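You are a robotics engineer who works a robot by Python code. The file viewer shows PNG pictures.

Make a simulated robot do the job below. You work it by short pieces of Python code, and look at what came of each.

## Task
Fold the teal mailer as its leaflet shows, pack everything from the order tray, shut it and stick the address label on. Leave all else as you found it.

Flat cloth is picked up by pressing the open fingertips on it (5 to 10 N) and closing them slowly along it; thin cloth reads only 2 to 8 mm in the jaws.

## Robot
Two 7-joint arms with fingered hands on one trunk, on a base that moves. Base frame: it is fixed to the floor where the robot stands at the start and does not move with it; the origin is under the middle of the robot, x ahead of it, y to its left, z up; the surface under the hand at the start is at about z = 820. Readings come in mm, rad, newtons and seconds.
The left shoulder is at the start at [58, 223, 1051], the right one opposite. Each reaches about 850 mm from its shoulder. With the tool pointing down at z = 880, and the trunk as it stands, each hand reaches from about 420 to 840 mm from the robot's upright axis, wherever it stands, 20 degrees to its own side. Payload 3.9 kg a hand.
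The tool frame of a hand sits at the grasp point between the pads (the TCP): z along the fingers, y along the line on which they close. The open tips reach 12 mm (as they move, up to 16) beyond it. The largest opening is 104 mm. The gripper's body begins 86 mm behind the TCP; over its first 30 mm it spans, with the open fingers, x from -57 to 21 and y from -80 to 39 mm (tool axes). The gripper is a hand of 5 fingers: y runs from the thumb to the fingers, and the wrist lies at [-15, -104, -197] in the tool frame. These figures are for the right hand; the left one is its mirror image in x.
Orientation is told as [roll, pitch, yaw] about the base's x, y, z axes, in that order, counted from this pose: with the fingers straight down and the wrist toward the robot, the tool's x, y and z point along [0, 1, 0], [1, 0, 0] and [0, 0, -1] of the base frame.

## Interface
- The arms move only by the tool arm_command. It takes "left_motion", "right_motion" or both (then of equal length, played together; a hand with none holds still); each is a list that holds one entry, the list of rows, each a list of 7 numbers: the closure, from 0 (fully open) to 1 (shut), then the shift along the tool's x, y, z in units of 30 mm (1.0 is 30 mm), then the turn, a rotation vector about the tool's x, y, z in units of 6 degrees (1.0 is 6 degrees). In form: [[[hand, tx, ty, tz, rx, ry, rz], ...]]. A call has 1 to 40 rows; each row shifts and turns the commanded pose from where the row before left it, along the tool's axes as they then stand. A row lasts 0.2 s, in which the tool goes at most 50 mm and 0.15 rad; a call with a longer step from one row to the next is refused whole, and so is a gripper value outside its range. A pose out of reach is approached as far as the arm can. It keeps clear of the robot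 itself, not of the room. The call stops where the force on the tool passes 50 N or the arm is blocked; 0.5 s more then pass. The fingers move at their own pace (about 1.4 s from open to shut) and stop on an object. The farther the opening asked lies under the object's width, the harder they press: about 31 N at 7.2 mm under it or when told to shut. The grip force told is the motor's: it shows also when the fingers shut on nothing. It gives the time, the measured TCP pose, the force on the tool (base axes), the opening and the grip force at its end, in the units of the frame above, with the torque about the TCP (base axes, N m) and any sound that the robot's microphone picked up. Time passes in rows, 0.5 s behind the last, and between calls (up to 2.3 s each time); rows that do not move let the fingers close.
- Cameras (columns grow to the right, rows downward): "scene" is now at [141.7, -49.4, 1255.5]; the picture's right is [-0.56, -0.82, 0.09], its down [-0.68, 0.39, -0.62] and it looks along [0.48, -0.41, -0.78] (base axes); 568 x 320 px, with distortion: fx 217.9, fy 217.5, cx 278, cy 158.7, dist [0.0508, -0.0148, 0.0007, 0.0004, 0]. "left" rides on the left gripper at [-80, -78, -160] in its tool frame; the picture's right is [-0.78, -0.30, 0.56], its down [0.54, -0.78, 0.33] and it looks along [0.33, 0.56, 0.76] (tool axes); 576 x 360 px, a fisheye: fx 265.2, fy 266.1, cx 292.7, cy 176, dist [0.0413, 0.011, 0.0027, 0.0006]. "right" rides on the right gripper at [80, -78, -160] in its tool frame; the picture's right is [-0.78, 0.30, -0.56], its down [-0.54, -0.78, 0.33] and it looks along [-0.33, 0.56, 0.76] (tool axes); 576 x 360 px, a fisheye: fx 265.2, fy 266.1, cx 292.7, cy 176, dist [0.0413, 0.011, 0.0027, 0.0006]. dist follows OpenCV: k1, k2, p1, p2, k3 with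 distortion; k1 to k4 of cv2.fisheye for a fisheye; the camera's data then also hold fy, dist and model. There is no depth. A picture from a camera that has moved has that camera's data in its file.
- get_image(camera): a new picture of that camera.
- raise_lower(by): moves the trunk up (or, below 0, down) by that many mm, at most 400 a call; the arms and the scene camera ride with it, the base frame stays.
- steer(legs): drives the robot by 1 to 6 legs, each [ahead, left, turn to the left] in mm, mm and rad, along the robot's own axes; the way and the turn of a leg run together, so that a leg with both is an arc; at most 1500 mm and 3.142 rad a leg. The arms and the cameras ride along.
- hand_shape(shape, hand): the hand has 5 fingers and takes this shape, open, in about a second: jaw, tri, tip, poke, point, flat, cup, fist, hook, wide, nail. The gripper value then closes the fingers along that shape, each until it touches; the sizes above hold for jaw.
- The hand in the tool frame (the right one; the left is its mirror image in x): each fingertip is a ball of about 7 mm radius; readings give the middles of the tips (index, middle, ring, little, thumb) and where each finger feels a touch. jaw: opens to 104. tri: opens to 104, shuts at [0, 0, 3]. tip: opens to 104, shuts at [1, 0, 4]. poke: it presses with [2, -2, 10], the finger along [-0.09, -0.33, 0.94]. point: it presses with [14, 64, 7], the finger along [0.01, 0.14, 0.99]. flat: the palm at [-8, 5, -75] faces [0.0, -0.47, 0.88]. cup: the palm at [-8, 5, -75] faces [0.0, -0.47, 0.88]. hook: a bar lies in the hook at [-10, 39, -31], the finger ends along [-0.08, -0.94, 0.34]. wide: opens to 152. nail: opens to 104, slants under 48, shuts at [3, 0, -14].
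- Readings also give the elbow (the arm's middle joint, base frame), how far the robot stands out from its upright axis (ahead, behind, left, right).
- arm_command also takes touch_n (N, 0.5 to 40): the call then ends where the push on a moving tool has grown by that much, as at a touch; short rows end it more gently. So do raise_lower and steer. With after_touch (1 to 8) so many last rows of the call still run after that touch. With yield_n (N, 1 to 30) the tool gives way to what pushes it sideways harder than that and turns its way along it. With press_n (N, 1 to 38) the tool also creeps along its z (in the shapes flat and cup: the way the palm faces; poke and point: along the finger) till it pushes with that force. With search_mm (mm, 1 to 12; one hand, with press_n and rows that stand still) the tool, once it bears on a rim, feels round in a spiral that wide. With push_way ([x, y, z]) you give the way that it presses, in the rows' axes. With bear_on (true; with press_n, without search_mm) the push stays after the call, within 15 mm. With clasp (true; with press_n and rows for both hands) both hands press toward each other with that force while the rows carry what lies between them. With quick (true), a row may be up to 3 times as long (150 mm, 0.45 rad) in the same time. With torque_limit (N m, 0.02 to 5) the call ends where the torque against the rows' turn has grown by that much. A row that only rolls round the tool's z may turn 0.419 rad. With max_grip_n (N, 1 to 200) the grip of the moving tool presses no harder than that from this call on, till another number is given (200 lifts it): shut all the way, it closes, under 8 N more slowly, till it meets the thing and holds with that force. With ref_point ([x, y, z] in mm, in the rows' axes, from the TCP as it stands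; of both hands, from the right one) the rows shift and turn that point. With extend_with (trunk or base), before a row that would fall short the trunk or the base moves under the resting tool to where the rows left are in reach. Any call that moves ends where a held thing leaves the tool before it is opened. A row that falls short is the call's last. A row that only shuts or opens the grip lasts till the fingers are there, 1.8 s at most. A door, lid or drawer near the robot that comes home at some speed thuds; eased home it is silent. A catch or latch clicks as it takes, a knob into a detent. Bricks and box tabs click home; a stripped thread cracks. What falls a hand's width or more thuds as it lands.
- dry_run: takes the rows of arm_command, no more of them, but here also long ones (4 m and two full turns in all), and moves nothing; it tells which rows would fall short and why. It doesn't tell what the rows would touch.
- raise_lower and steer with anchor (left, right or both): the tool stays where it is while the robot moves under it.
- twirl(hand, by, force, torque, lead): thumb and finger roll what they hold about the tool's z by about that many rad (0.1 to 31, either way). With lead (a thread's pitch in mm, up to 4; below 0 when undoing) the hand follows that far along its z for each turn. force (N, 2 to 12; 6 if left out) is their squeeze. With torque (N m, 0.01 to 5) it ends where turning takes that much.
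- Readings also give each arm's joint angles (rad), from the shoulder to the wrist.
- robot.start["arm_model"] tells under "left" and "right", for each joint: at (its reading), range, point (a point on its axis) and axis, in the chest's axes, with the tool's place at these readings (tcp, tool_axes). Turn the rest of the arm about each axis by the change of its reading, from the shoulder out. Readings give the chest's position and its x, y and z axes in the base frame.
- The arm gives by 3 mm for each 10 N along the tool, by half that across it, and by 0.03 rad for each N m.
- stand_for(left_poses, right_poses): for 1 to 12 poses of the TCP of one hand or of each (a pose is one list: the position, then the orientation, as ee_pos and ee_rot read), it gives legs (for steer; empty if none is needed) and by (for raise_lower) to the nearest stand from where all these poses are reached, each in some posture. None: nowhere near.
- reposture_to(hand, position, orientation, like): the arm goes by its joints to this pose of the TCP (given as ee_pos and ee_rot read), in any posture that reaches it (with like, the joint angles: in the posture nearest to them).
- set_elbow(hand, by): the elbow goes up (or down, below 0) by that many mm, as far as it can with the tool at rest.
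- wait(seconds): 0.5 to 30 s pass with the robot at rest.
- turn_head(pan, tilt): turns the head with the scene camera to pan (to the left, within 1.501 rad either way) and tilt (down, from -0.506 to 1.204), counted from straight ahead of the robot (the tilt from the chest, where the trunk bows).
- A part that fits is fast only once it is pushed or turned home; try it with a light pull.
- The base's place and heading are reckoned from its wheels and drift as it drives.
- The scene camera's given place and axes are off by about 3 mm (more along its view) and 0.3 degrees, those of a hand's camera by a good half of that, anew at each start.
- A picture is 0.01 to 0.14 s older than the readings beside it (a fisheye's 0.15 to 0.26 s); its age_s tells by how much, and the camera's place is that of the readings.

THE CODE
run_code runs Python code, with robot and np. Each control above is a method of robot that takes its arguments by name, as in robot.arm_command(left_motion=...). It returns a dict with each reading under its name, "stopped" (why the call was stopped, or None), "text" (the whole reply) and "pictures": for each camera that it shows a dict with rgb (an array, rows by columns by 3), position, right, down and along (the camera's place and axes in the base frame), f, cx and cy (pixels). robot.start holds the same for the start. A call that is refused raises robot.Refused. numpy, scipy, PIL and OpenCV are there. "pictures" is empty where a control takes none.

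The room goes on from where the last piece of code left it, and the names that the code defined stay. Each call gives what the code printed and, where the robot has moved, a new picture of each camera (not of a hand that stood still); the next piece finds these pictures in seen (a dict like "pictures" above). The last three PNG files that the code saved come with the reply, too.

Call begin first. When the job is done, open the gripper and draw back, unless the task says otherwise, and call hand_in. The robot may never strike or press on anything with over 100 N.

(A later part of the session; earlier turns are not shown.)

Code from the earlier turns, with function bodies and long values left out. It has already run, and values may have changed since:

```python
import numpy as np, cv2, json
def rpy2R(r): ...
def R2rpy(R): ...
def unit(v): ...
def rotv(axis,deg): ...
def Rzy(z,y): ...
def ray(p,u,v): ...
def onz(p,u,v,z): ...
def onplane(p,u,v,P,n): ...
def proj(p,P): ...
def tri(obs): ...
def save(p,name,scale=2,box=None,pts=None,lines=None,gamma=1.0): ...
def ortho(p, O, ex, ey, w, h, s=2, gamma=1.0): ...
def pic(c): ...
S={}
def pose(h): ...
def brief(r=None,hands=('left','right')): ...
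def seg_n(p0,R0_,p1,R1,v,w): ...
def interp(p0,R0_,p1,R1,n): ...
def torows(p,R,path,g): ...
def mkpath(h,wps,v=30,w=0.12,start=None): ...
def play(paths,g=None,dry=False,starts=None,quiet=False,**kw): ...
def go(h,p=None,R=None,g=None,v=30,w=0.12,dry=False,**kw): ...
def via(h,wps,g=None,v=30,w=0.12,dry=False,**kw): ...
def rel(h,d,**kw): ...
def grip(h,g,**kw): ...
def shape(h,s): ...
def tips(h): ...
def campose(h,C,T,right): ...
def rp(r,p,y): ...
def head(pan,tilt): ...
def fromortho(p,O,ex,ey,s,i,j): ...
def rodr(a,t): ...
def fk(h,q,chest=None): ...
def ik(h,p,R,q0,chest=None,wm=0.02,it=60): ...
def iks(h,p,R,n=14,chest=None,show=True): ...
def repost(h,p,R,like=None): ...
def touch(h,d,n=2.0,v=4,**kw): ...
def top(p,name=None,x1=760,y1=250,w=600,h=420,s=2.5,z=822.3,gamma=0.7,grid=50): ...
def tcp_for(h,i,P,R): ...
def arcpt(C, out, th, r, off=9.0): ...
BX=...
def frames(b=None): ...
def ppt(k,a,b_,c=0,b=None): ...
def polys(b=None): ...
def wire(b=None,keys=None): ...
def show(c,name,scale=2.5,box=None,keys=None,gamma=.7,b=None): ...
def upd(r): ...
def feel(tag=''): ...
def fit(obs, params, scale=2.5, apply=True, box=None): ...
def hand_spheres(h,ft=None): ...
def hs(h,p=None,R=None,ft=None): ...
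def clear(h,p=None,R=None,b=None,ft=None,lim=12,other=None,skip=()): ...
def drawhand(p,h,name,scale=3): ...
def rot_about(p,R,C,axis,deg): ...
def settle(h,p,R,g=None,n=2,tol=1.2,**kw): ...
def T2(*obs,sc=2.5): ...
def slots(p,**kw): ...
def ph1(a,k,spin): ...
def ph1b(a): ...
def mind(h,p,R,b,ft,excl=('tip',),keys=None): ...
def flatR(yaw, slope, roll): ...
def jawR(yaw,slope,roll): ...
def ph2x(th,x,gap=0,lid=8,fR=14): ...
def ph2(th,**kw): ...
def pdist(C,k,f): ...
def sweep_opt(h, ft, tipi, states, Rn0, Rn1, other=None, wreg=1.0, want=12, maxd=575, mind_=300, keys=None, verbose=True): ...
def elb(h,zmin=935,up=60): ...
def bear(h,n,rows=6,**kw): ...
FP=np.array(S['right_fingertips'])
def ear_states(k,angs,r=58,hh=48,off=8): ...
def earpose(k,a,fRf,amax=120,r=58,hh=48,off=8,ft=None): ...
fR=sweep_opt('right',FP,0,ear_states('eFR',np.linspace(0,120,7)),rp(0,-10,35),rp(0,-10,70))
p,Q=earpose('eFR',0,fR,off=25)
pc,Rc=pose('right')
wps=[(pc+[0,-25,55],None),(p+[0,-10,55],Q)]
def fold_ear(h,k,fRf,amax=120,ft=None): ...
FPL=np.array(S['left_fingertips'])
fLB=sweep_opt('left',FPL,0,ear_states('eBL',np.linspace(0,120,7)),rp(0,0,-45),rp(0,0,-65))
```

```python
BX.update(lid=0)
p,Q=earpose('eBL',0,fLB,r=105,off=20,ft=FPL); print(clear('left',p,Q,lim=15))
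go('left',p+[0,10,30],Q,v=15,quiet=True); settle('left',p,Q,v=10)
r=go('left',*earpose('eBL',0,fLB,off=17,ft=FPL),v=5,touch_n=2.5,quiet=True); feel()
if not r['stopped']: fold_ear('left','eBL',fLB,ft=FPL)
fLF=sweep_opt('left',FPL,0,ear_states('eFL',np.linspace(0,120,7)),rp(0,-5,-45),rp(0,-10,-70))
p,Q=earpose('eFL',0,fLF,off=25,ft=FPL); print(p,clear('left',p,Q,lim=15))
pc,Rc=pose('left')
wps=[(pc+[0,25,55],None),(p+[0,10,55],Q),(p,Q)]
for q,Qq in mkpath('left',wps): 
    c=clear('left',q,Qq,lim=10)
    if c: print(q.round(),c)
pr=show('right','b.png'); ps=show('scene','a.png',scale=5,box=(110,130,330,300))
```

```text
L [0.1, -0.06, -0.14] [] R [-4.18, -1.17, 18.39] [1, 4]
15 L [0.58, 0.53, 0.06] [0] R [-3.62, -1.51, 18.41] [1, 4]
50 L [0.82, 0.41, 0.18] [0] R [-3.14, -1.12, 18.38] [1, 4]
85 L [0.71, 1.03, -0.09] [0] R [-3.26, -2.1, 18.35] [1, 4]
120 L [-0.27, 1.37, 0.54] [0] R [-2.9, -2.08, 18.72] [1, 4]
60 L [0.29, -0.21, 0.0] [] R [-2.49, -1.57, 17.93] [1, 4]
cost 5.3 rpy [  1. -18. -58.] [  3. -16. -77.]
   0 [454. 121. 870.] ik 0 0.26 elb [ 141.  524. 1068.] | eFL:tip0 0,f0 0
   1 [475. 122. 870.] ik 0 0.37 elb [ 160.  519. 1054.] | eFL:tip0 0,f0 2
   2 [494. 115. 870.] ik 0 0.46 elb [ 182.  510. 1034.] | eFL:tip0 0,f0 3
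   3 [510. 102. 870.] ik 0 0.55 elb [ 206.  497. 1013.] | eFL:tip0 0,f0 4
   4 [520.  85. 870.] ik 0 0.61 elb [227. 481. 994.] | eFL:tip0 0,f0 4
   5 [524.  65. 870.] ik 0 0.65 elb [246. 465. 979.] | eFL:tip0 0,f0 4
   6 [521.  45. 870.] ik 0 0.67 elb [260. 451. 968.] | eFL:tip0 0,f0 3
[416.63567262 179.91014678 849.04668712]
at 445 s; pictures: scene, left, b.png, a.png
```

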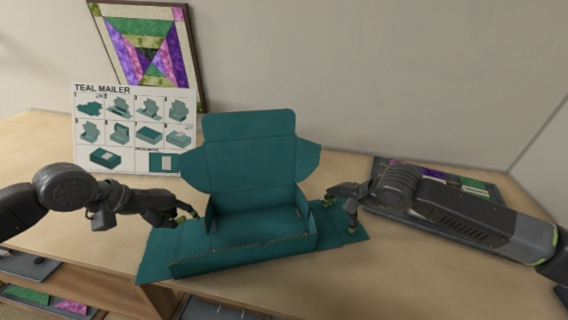

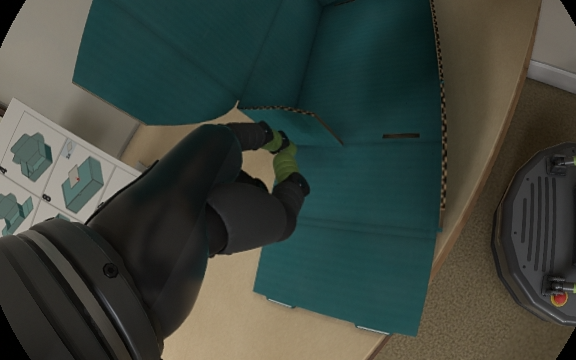

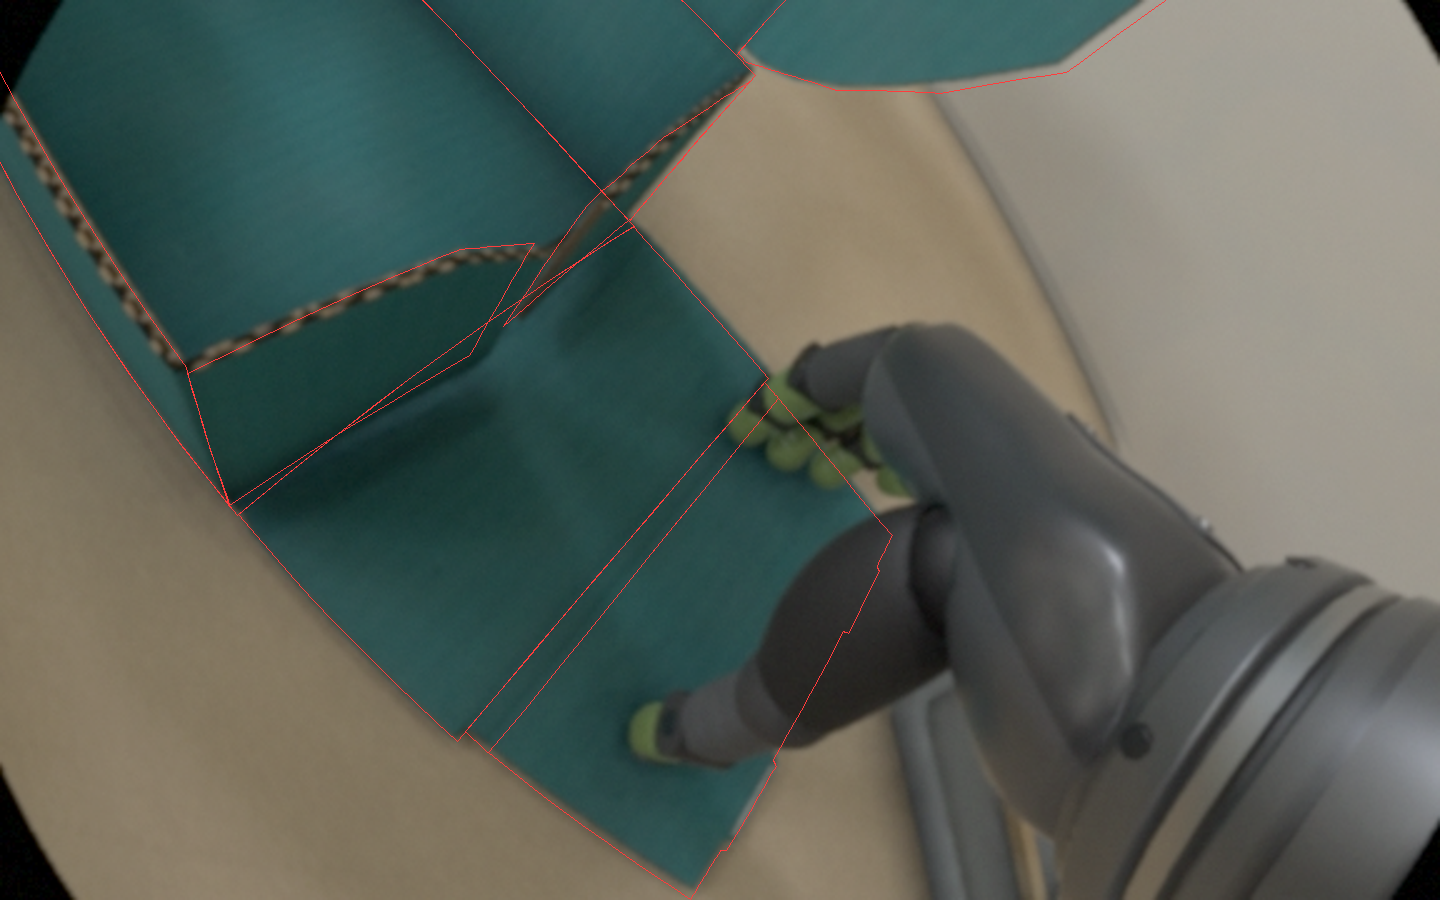

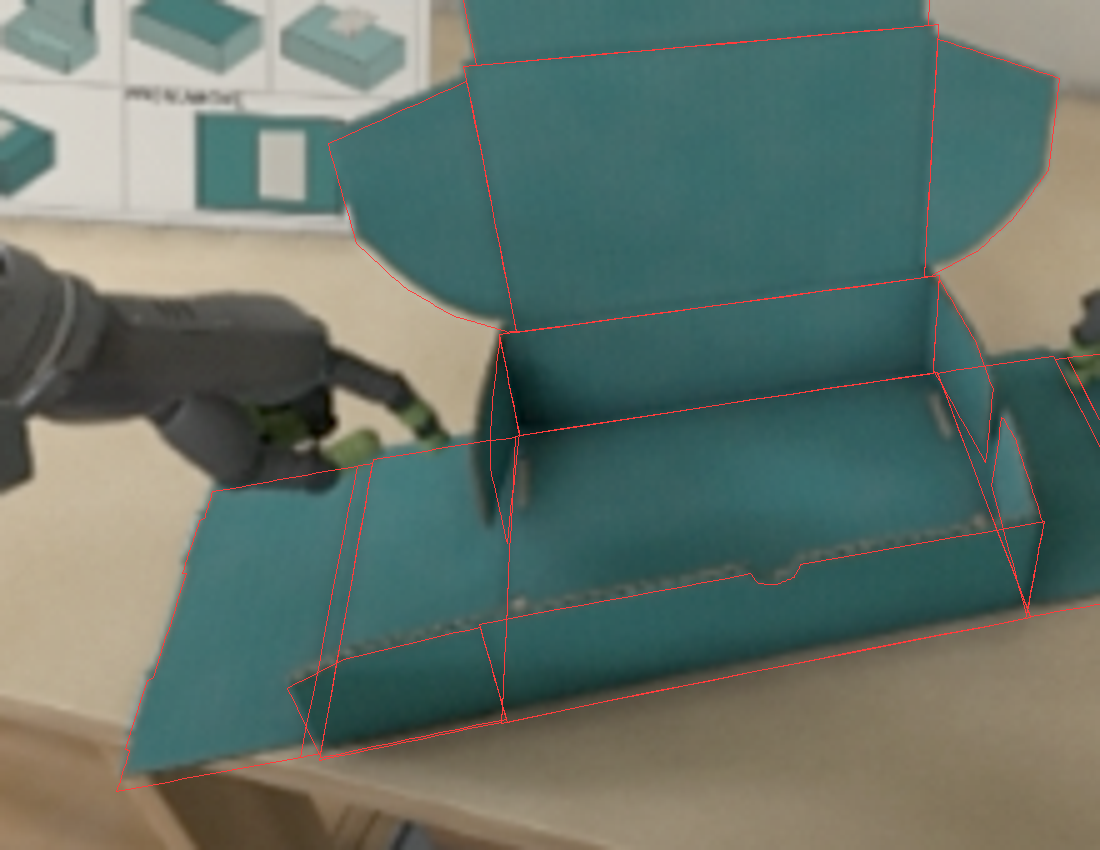

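```python
BX.update(eBL=80,eFR=82,eBR=83)
via('left',wps[:2],v=15,quiet=True); settle('left',p,Q,v=8)
fold_ear('left','eFL',fLF,amax=122,ft=FPL)
go('left',pose('left')[0]+[-10,40,70],None,v=15,quiet=True)
shape('left','nail'); grip('left',0.56,quiet=True)
go('left',[520,200,930],rp(0,0,-70),quiet=True)
pl=show('left','b.png'); ps=show('scene','a.png',scale=5,box=(110,130,380,300))
```

```text
15 L [-1.25, 0.47, -0.42] [0] R [-1.84, -1.71, 19.03] [1, 4]
50 L [-0.72, 0.56, -0.25] [0] R [-2.52, -2.13, 17.02] [1, 4]
85 L [-0.38, 1.0, -0.18] [0] R [-1.03, -1.26, 18.0] [1, 4]
122 L [0.12, 0.61, -0.01] [0] R [-1.35, -1.05, 18.05] [1, 4]
60 L [-0.08, 0.04, 0.07] [] R [-1.04, -1.03, 18.33] [1, 4]
at 472 s; pictures: scene, left, b.png, a.png
```

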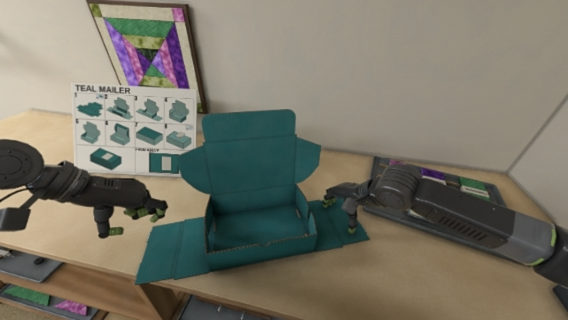

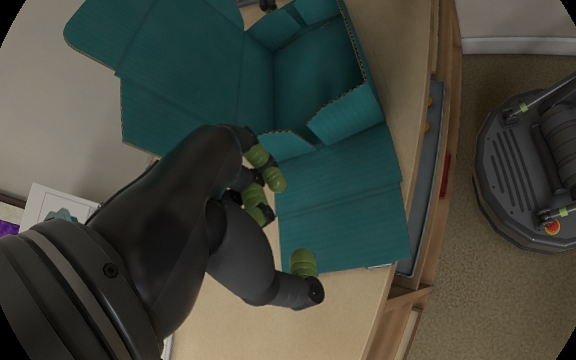

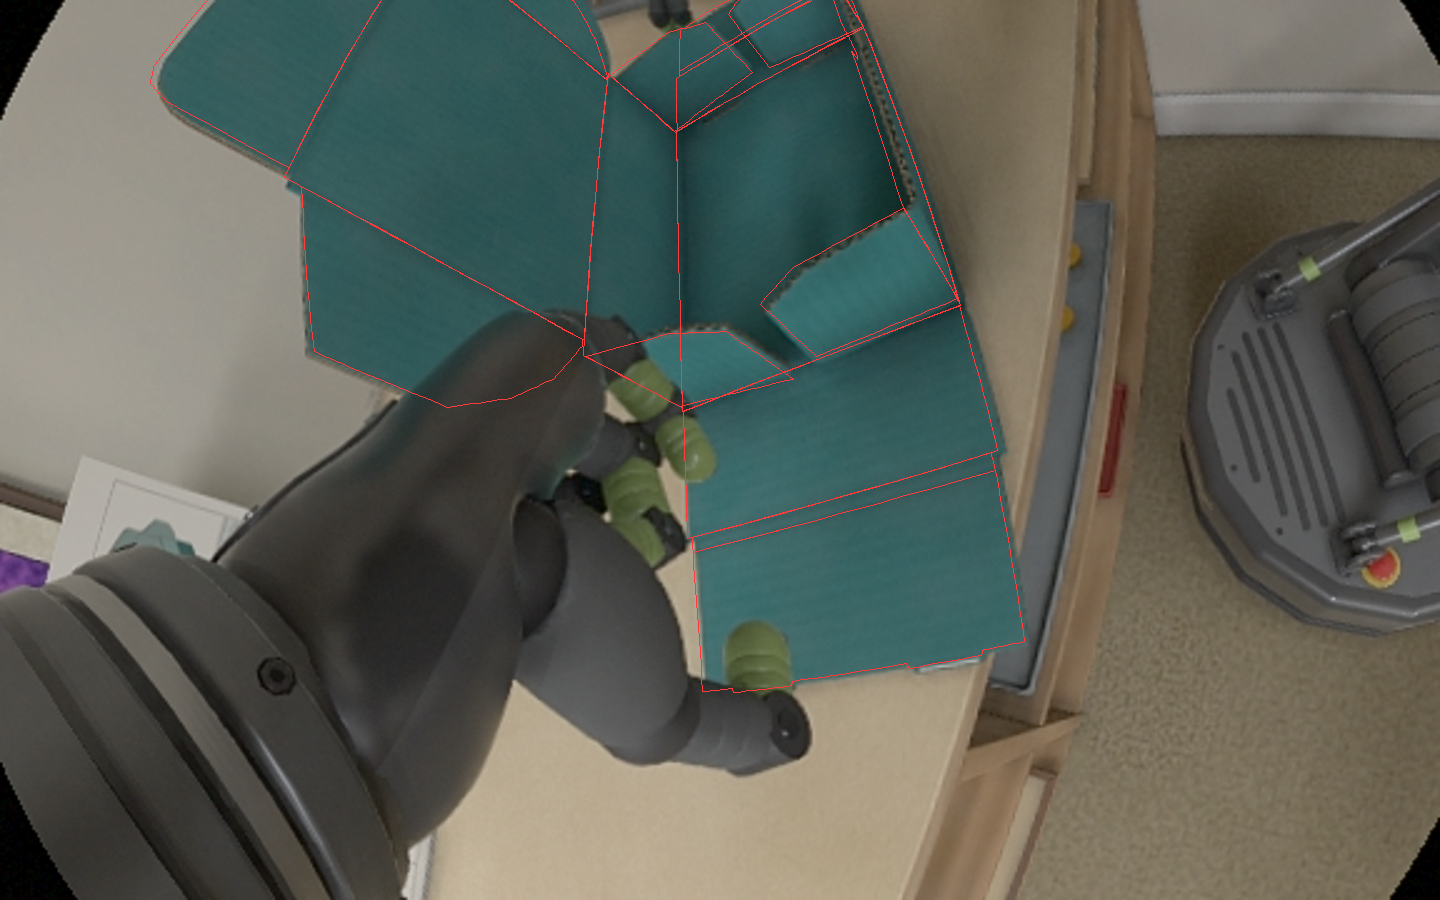

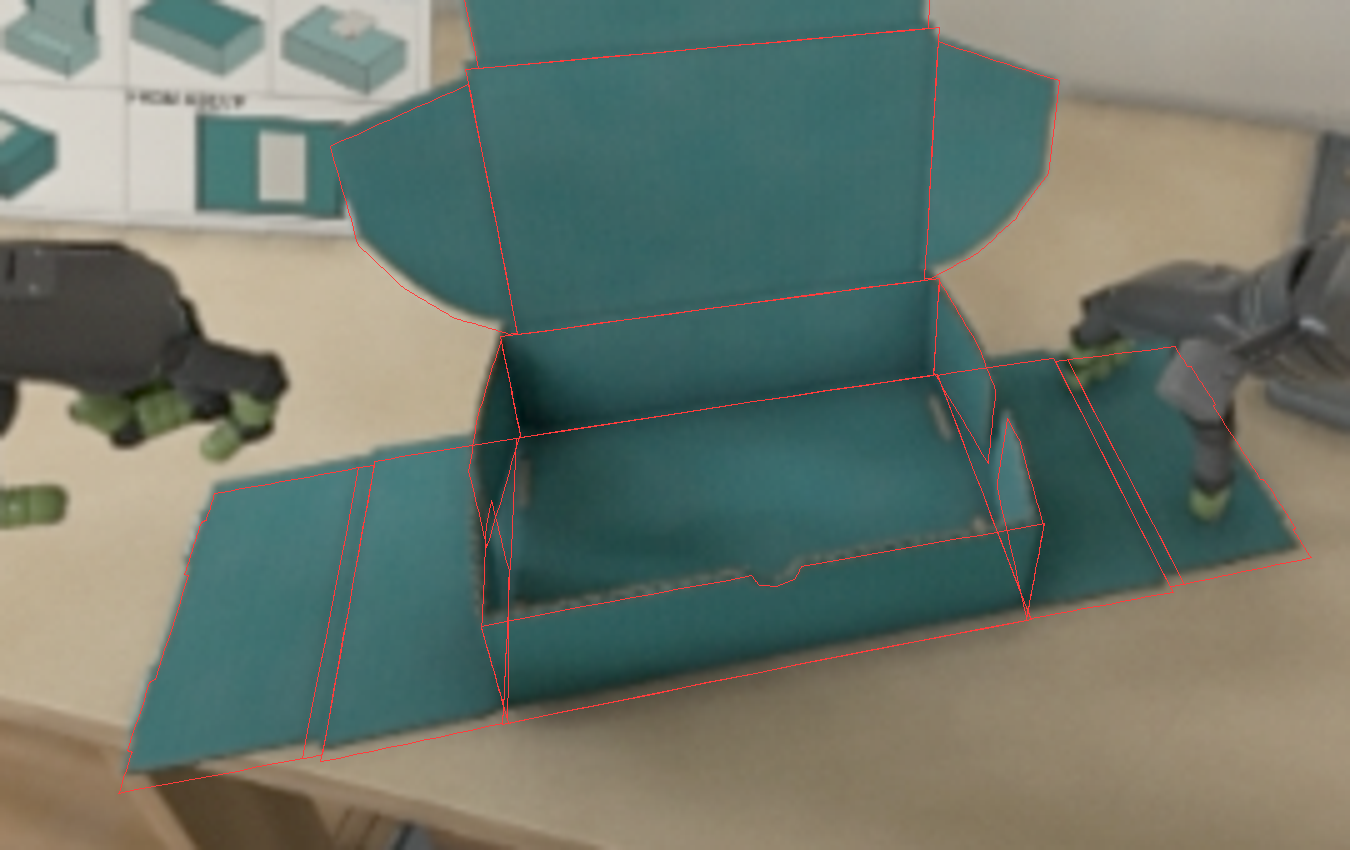

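```python
BX.update(eFL=86,eBL=82,F=89)
def bp(X,Y,Z=0): return ppt('floor',X,Y,Z)
rel('right',[0,0,30],v=8,quiet=True)
go('right',[560,-250,950],rp(0,0,60),g=0.5,v=20,quiet=True)
RHr=rp(0,0,88); PHr=bp(-15,-52,11)
print(S['right_fingertips'],clear('right',PHr,RHr,lim=20)); iks('right',PHr,RHr)
other=hs('right',PHr,RHr)
FNL=np.array(S['left_fingertips']); print(FNL.tolist())
def side_states(k,seq,r=58,X=-35,off=9):
    out=[]
    for s_,t_ in seq:
        b=dict(BX); b['S'+k]=s_; b['t'+k]=t_/2; b['i'+k]=t_/2; out.append((ppt('i'+k,r,X,-off,b),b))
    return out
RTL=rp(0,-26,-75)
q0=np.array(S['left_joint angles'])
for T,b in side_states('L',[(5,10),(20,20),(45,22),(70,22),(90,22),(90,50),(90,80),(90,110)]):
    p=T-RTL@FNL[4]; q0,e,m,pts=ik('left',p,RTL,q0); print(T.round(),'ik',round(e),round(m,2),pts[3].round(),clear('left',p,RTL,b,other=other),'||R',clear('right',PHr,RHr,b,skip=['floor']))
```

```text
[[5.7, 32.2, 3.6], [-11.3, 33.2, 4.4], [-26.5, 33.9, 0.1], [-43.1, 36.3, -11.8], [0.6, -32.4, 2.7]] floor:tip1 -1,tip4 -1,tip0 -1,tip2 3 | eFR:thumb 19 | table:tip1 0
   [1.28, 0.65, -1.19, 1.6, 1.67, -1.2, -0.72] margin 0.81 elbow [347.0, -430.0, 996.0]
   [1.51, 0.69, -1.52, 1.6, -1.28, 1.01, 2.38] margin 0.62 elbow [355.0, -439.0, 1050.0]
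   [1.04, 0.52, -0.8, 1.6, -1.71, 1.46, 2.42] margin 0.55 elbow [335.0, -396.0, 932.0]
   [2.02, 0.54, -2.29, 1.6, -0.57, 0.62, 1.99] margin 0.28 elbow [370.0, -402.0, 1178.0]
[[-0.8, 29.6, -14.5], [8.9, -3.8, -46.6], [25.5, -7.5, -54.6], [35.9, -7.6, -62.0], [-1.8, -31.5, -15.5]]
[504. 211. 836.] ik 0 0.63 [211. 487. 991.] iL:tip4 0,thumb 2 | table:tip4 7 ||R table:tip1 0
[505. 197. 882.] ik 0 0.72 [217. 482. 982.] iL:tip4 0,thumb 9 ||R table:tip1 0
[508. 158. 932.] ik 0 0.65 [245. 465. 976.] iL:tip4 0 ||R table:tip1 0
[511. 103. 959.] ik 0 0.61 [284. 437. 973.] iL:tip4 0 ||R table:tip1 0
[514.  54. 963.] ik 0 0.61 [313. 408. 969.] iL:tip4 0 ||R table:tip1 0
[515.  27. 949.] ik 0 0.62 [323. 391. 961.] iL:tip4 0,thumb 10 ||R table:tip1 0
[517.   9. 923.] ik 0 0.64 [324. 379. 947.] iL:tip4 0,thumb 3 | other:tip0-knuckle 38 ||R table:tip1 0
[517.   5. 891.] ik 0 0.66 [316. 376. 931.] tL:thumb 6 | iL:thumb -8,tip4 0 | other:tip0-knuckle 15 ||R table:tip1 0
at 475 s; pictures: scene, right
```

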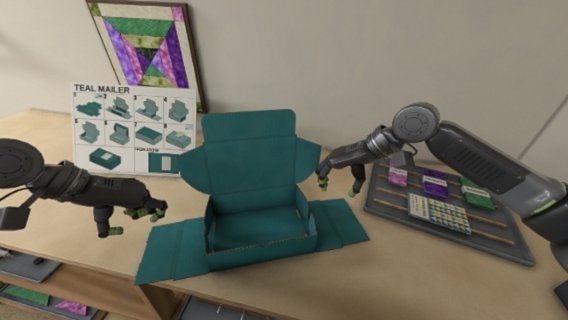

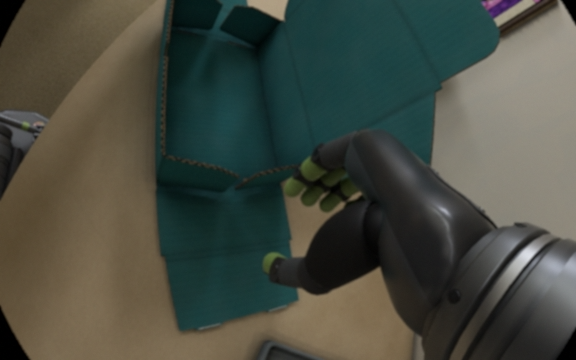

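```python
via('right',[(PHr+[0,-40,110],RHr),(PHr+[0,0,100],RHr),(PHr+[0,0,14],RHr)],v=15,quiet=True); print(S['right_elbow'])
touch('right',[0,0,-22],n=4,v=3,quiet=True); bear('right',18)
go('left',tcp_for('left',4,[465,245,880],RTL),RTL,v=15,quiet=True)
pl=pic('left'); top(pl,'a.png',x1=660,y1=300,w=300,h=260,s=4,z=821.5,grid=20); print(ppt('iL',72,-77))
```

```text
[348.6, -431.3, 1003.1]
  | left_mean force: [0.13, -0.08, 0.04]
  | right_mean force: [-0.71, -1.58, 15.66]
  | right_still pressing with: 18
  | right_touch: [[9.5, 33.6, 12.2], [-8.8, 33.1, 12.2], -, -, [3.7, -37.9, 11.5]]
  | right joints allow a turn about the tool's z of: [3.316, -2.443]
right [545.5, -107.4, 833.9] rpy [-0.1, -0.2, 87.9] F [-0.9, -2.5, 17.4] w 52.4 g 0.0
[461.56823171 222.32092209 821.5       ]
at 484 s; pictures: scene, right, left, a.png
```

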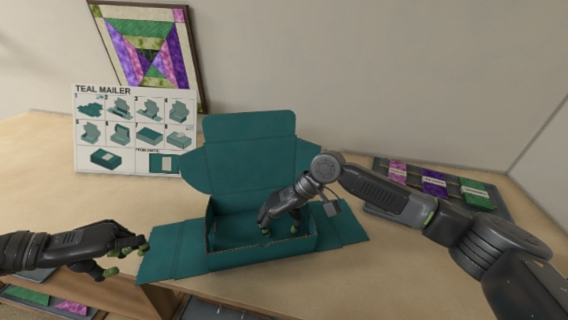

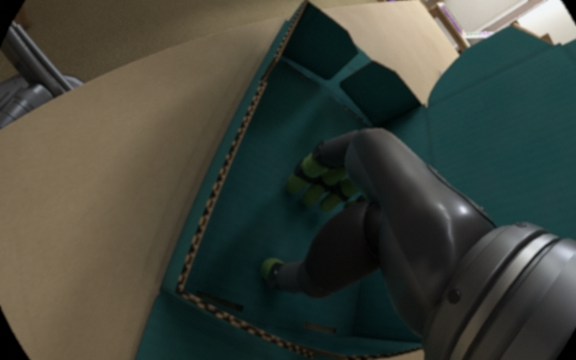

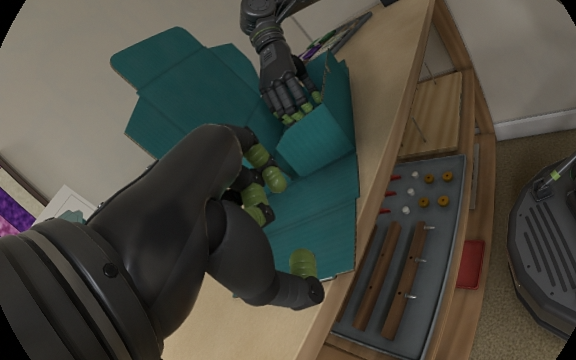

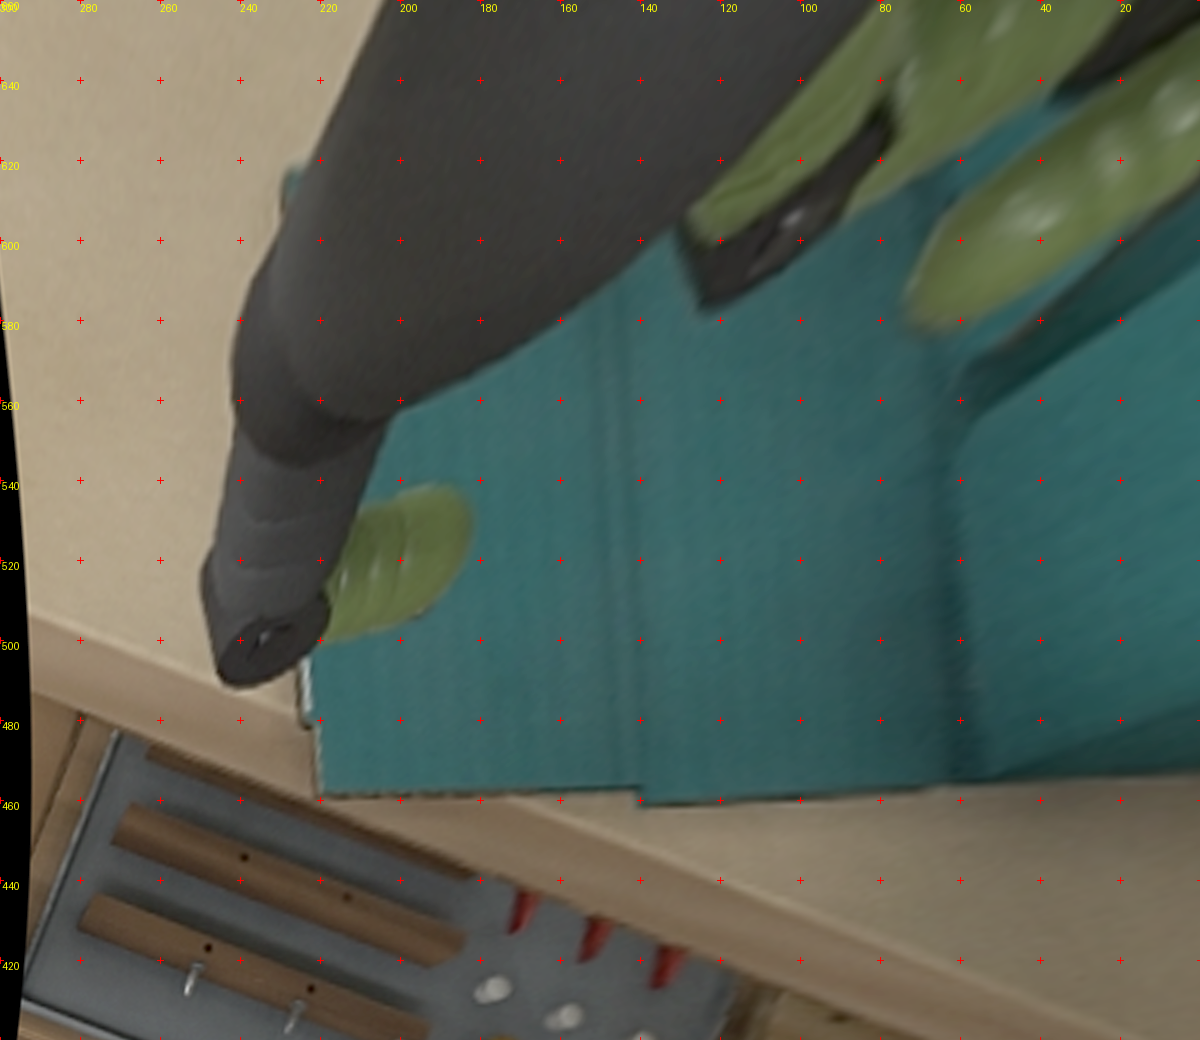

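```python
RT0=rp(0,-28,-65); fl=np.array(S['left_fingertips'][4])
go('left',np.array([450,248,850.])-RT0@fl,RT0,v=12,quiet=True)
settle('left',np.array([450,248,809.])-RT0@fl,RT0,v=6,touch_n=3)
r=go('left',np.array([467,212.5,809.])-RT0@fl,RT0,v=4,touch_n=2.5); print(tips('left')[[0,4]].round(1))
if not r['stopped']:
    rel('left',[0,0,12],v=3,quiet=True); feel(); print(S['left_touch'])
    rel('left',[3,-3,12],v=3,quiet=True); feel(); print(S['left_touch'],tips('left')[4].round(1))
save(pic('left'),'a.png',4,box=(150,100,450,360),gamma=.7)
```

```text
| left_touch: [-, -, -, -, [1.9, -24.7, -6.5]]
  | right_still pressing with: 18
  | right_touch: [[9.9, 35.1, 12.2], [-7.6, 31.9, 11.9], -, -, [3.8, -37.1, 12.3]]
  | left joints allow a turn about the tool's z of: [2.793, -0.349]
left [483.1, 182.4, 809.8] rpy [-0.3, -27.9, -64.9] F [0.1, 0.0, 0.2] w 45.6 g 0.1
[[490.7 164.6 836.5]
 [466.6 213.4 808.8]]
 L [-0.65, 0.18, -0.5] [4] R [-0.29, 1.61, 19.08] [0, 1, 4]
[None, None, None, None, [1.3, -26.1, -11.5]]
 L [-0.08, 0.12, -0.54] [4] R [-0.63, -0.83, 17.64] [0, 1, 4]
[None, None, None, None, [-1.0, -25.2, -20.9]] [472.4 207.7 833.2]
at 494 s; pictures: scene, right, left, a.png
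```

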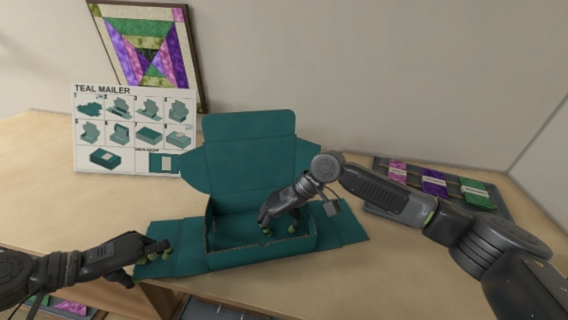

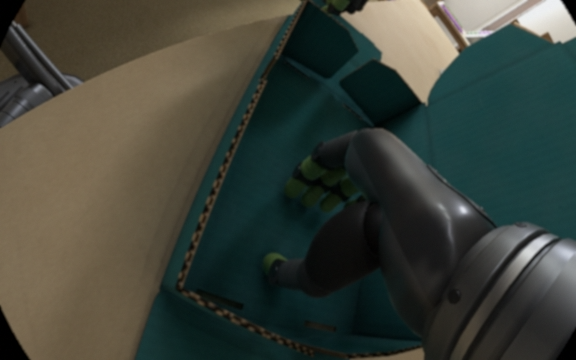

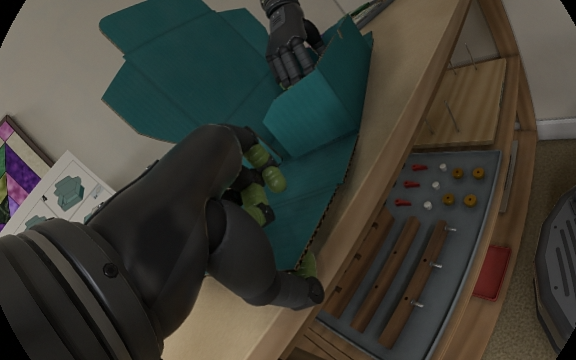

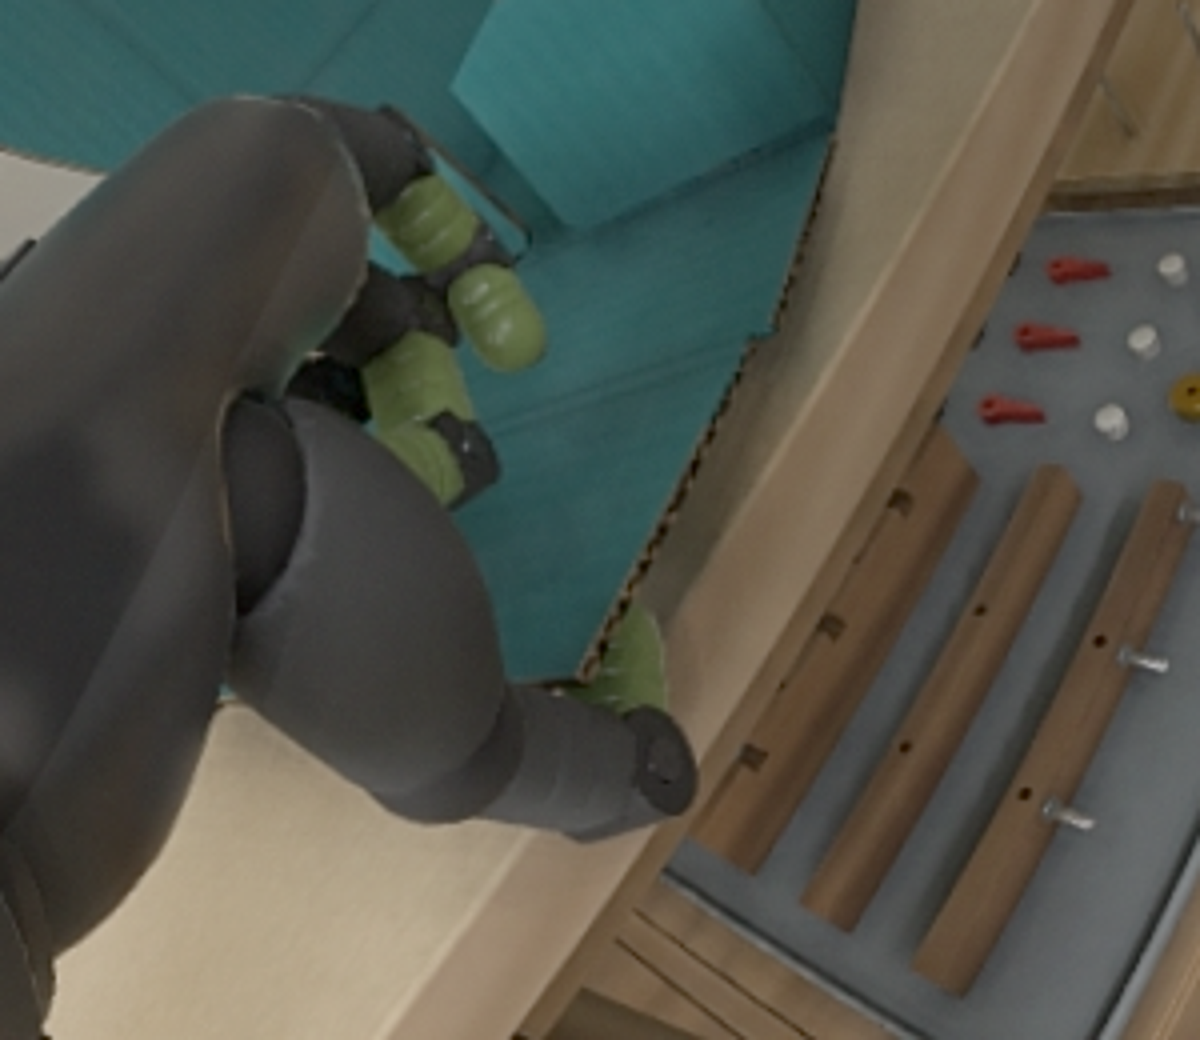

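```python
def sidepose(k,s_,t_,Q,ft,r=56,X=-45,off=9):
    T,b=side_states(k,[(s_,t_)],r=r,X=X,off=off)[0]; return T-Q@ft,Q
for s_,t_,X in [(8,14,-62),(16,20,-52),(30,24,-45),(45,25,-45),(60,25,-45),(72,25,-45)]:
    r=go('left',*sidepose('L',s_,t_,RTL,fl,X=X),v=5,quiet=True); feel(str(s_)); elb('left')
    if not S['left_touch'] or r['stopped']: break
BX.update(SL=s_,tL=t_/2,iL=t_/2)
pl=show('left','b.png'); ps=show('scene','a.png',scale=5,box=(110,100,380,300))
```

```text
8 L [-0.47, 0.47, -0.74] [4] R [-0.21, -1.16, 17.92] [0, 1, 4]
16 L [-0.57, 0.56, -0.7] [4] R [-0.56, -1.1, 18.27] [0, 1, 4]
30 L [-0.57, 0.47, -1.36] [4] R [-0.6, -0.95, 18.03] [0, 1, 4]
45 L [0.03, 0.6, -0.69] [4] R [-0.54, -1.13, 17.91] [0, 1, 4]
60 L [-0.28, 0.47, -0.21] [4] R [-0.79, -0.85, 18.07] [0, 1, 4]
72 L [0.37, 1.03, 0.05] [4] R [-1.29, -0.59, 18.51] [0, 1, 4]
at 508 s; pictures: scene, left, b.png, a.png
```

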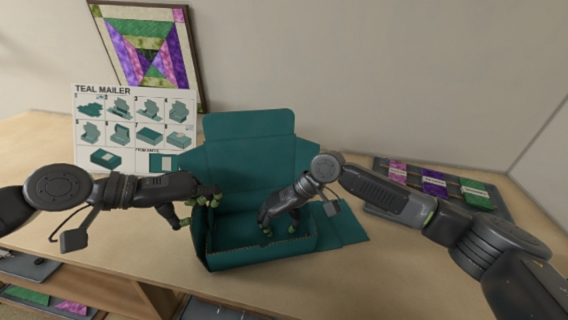

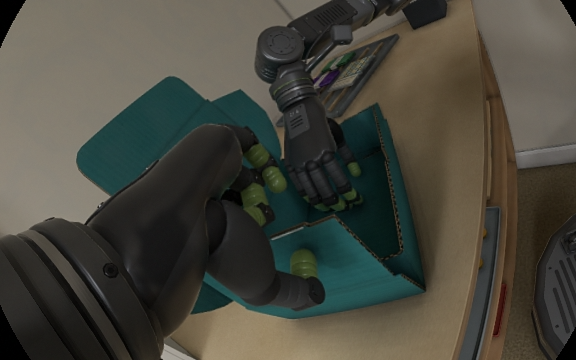

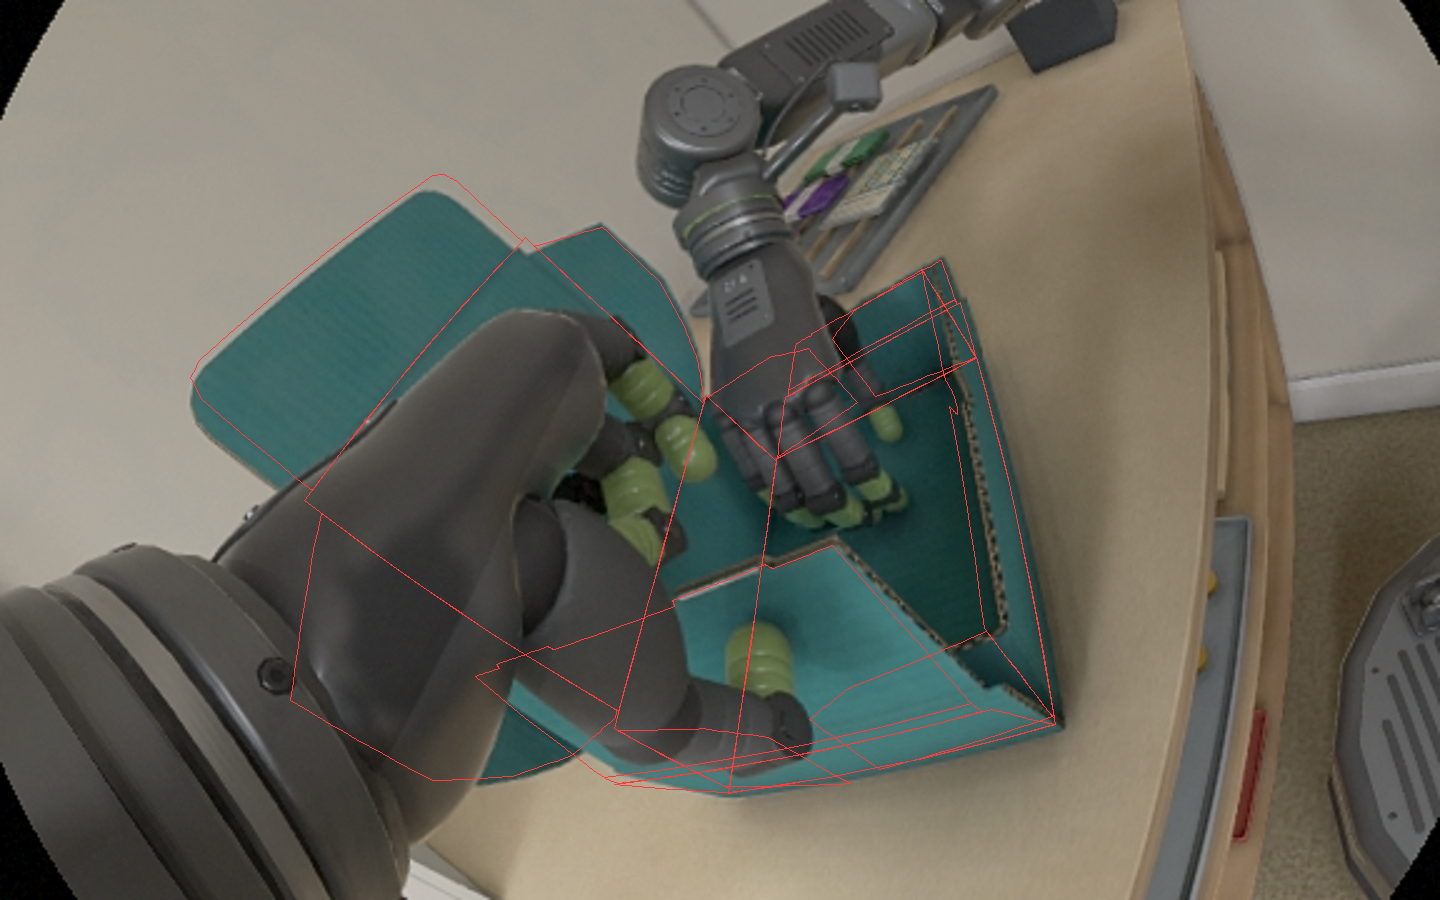

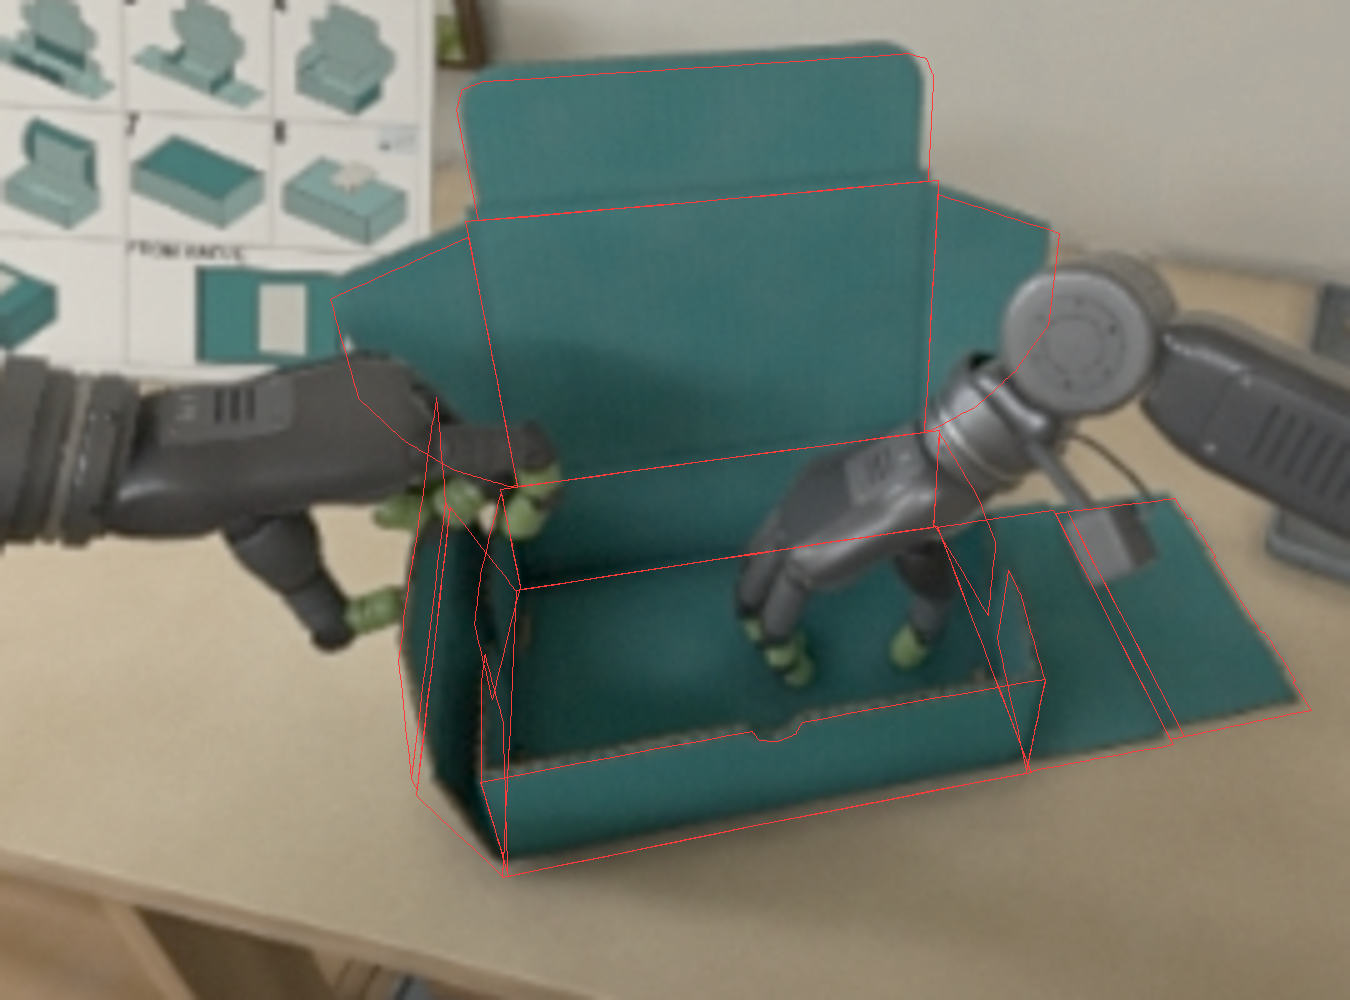

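```python
for s_,t_ in [(82,22),(90,20),(92,26)]:
    r=go('left',*sidepose('L',s_,t_,RTL,fl),v=5,quiet=True); feel(str(s_)); elb('left')
BX.update(SL=90,tL=14,iL=14)
pl=show('left','b.png'); ps=show('scene','a.png',scale=5,box=(110,100,380,300))
for s_,t_ in [(85,15),(75,8),(65,3),(55,0),(48,0)]:
    r=go('left',*sidepose('L',s_,t_,RTL,fl),v=6,quiet=True); feel(str(s_))
    if not S['left_touch']: break
BX.update(SL=62,tL=1,iL=1); ps=show('scene','c.png',scale=5,box=(110,100,380,300))
```

```text
82 L [0.24, 0.35, 0.57] [4] R [-0.4, -0.21, 18.23] [0, 1, 4]
90 L [0.14, 1.53, 0.27] [4] R [-0.9, -1.09, 18.31] [0, 1, 4]
92 L [-0.34, 1.98, 0.27] [4] R [-1.1, -0.82, 18.26] [0, 1, 4]
85 L [-0.23, 0.55, 0.22] [4] R [-0.68, -0.88, 18.43] [0, 1, 4]
75 L [0.46, 0.31, 0.25] [] R [-0.49, -0.66, 18.46] [0, 1, 4]
at 517 s; pictures: scene, left, b.png, a.png, c.png
```

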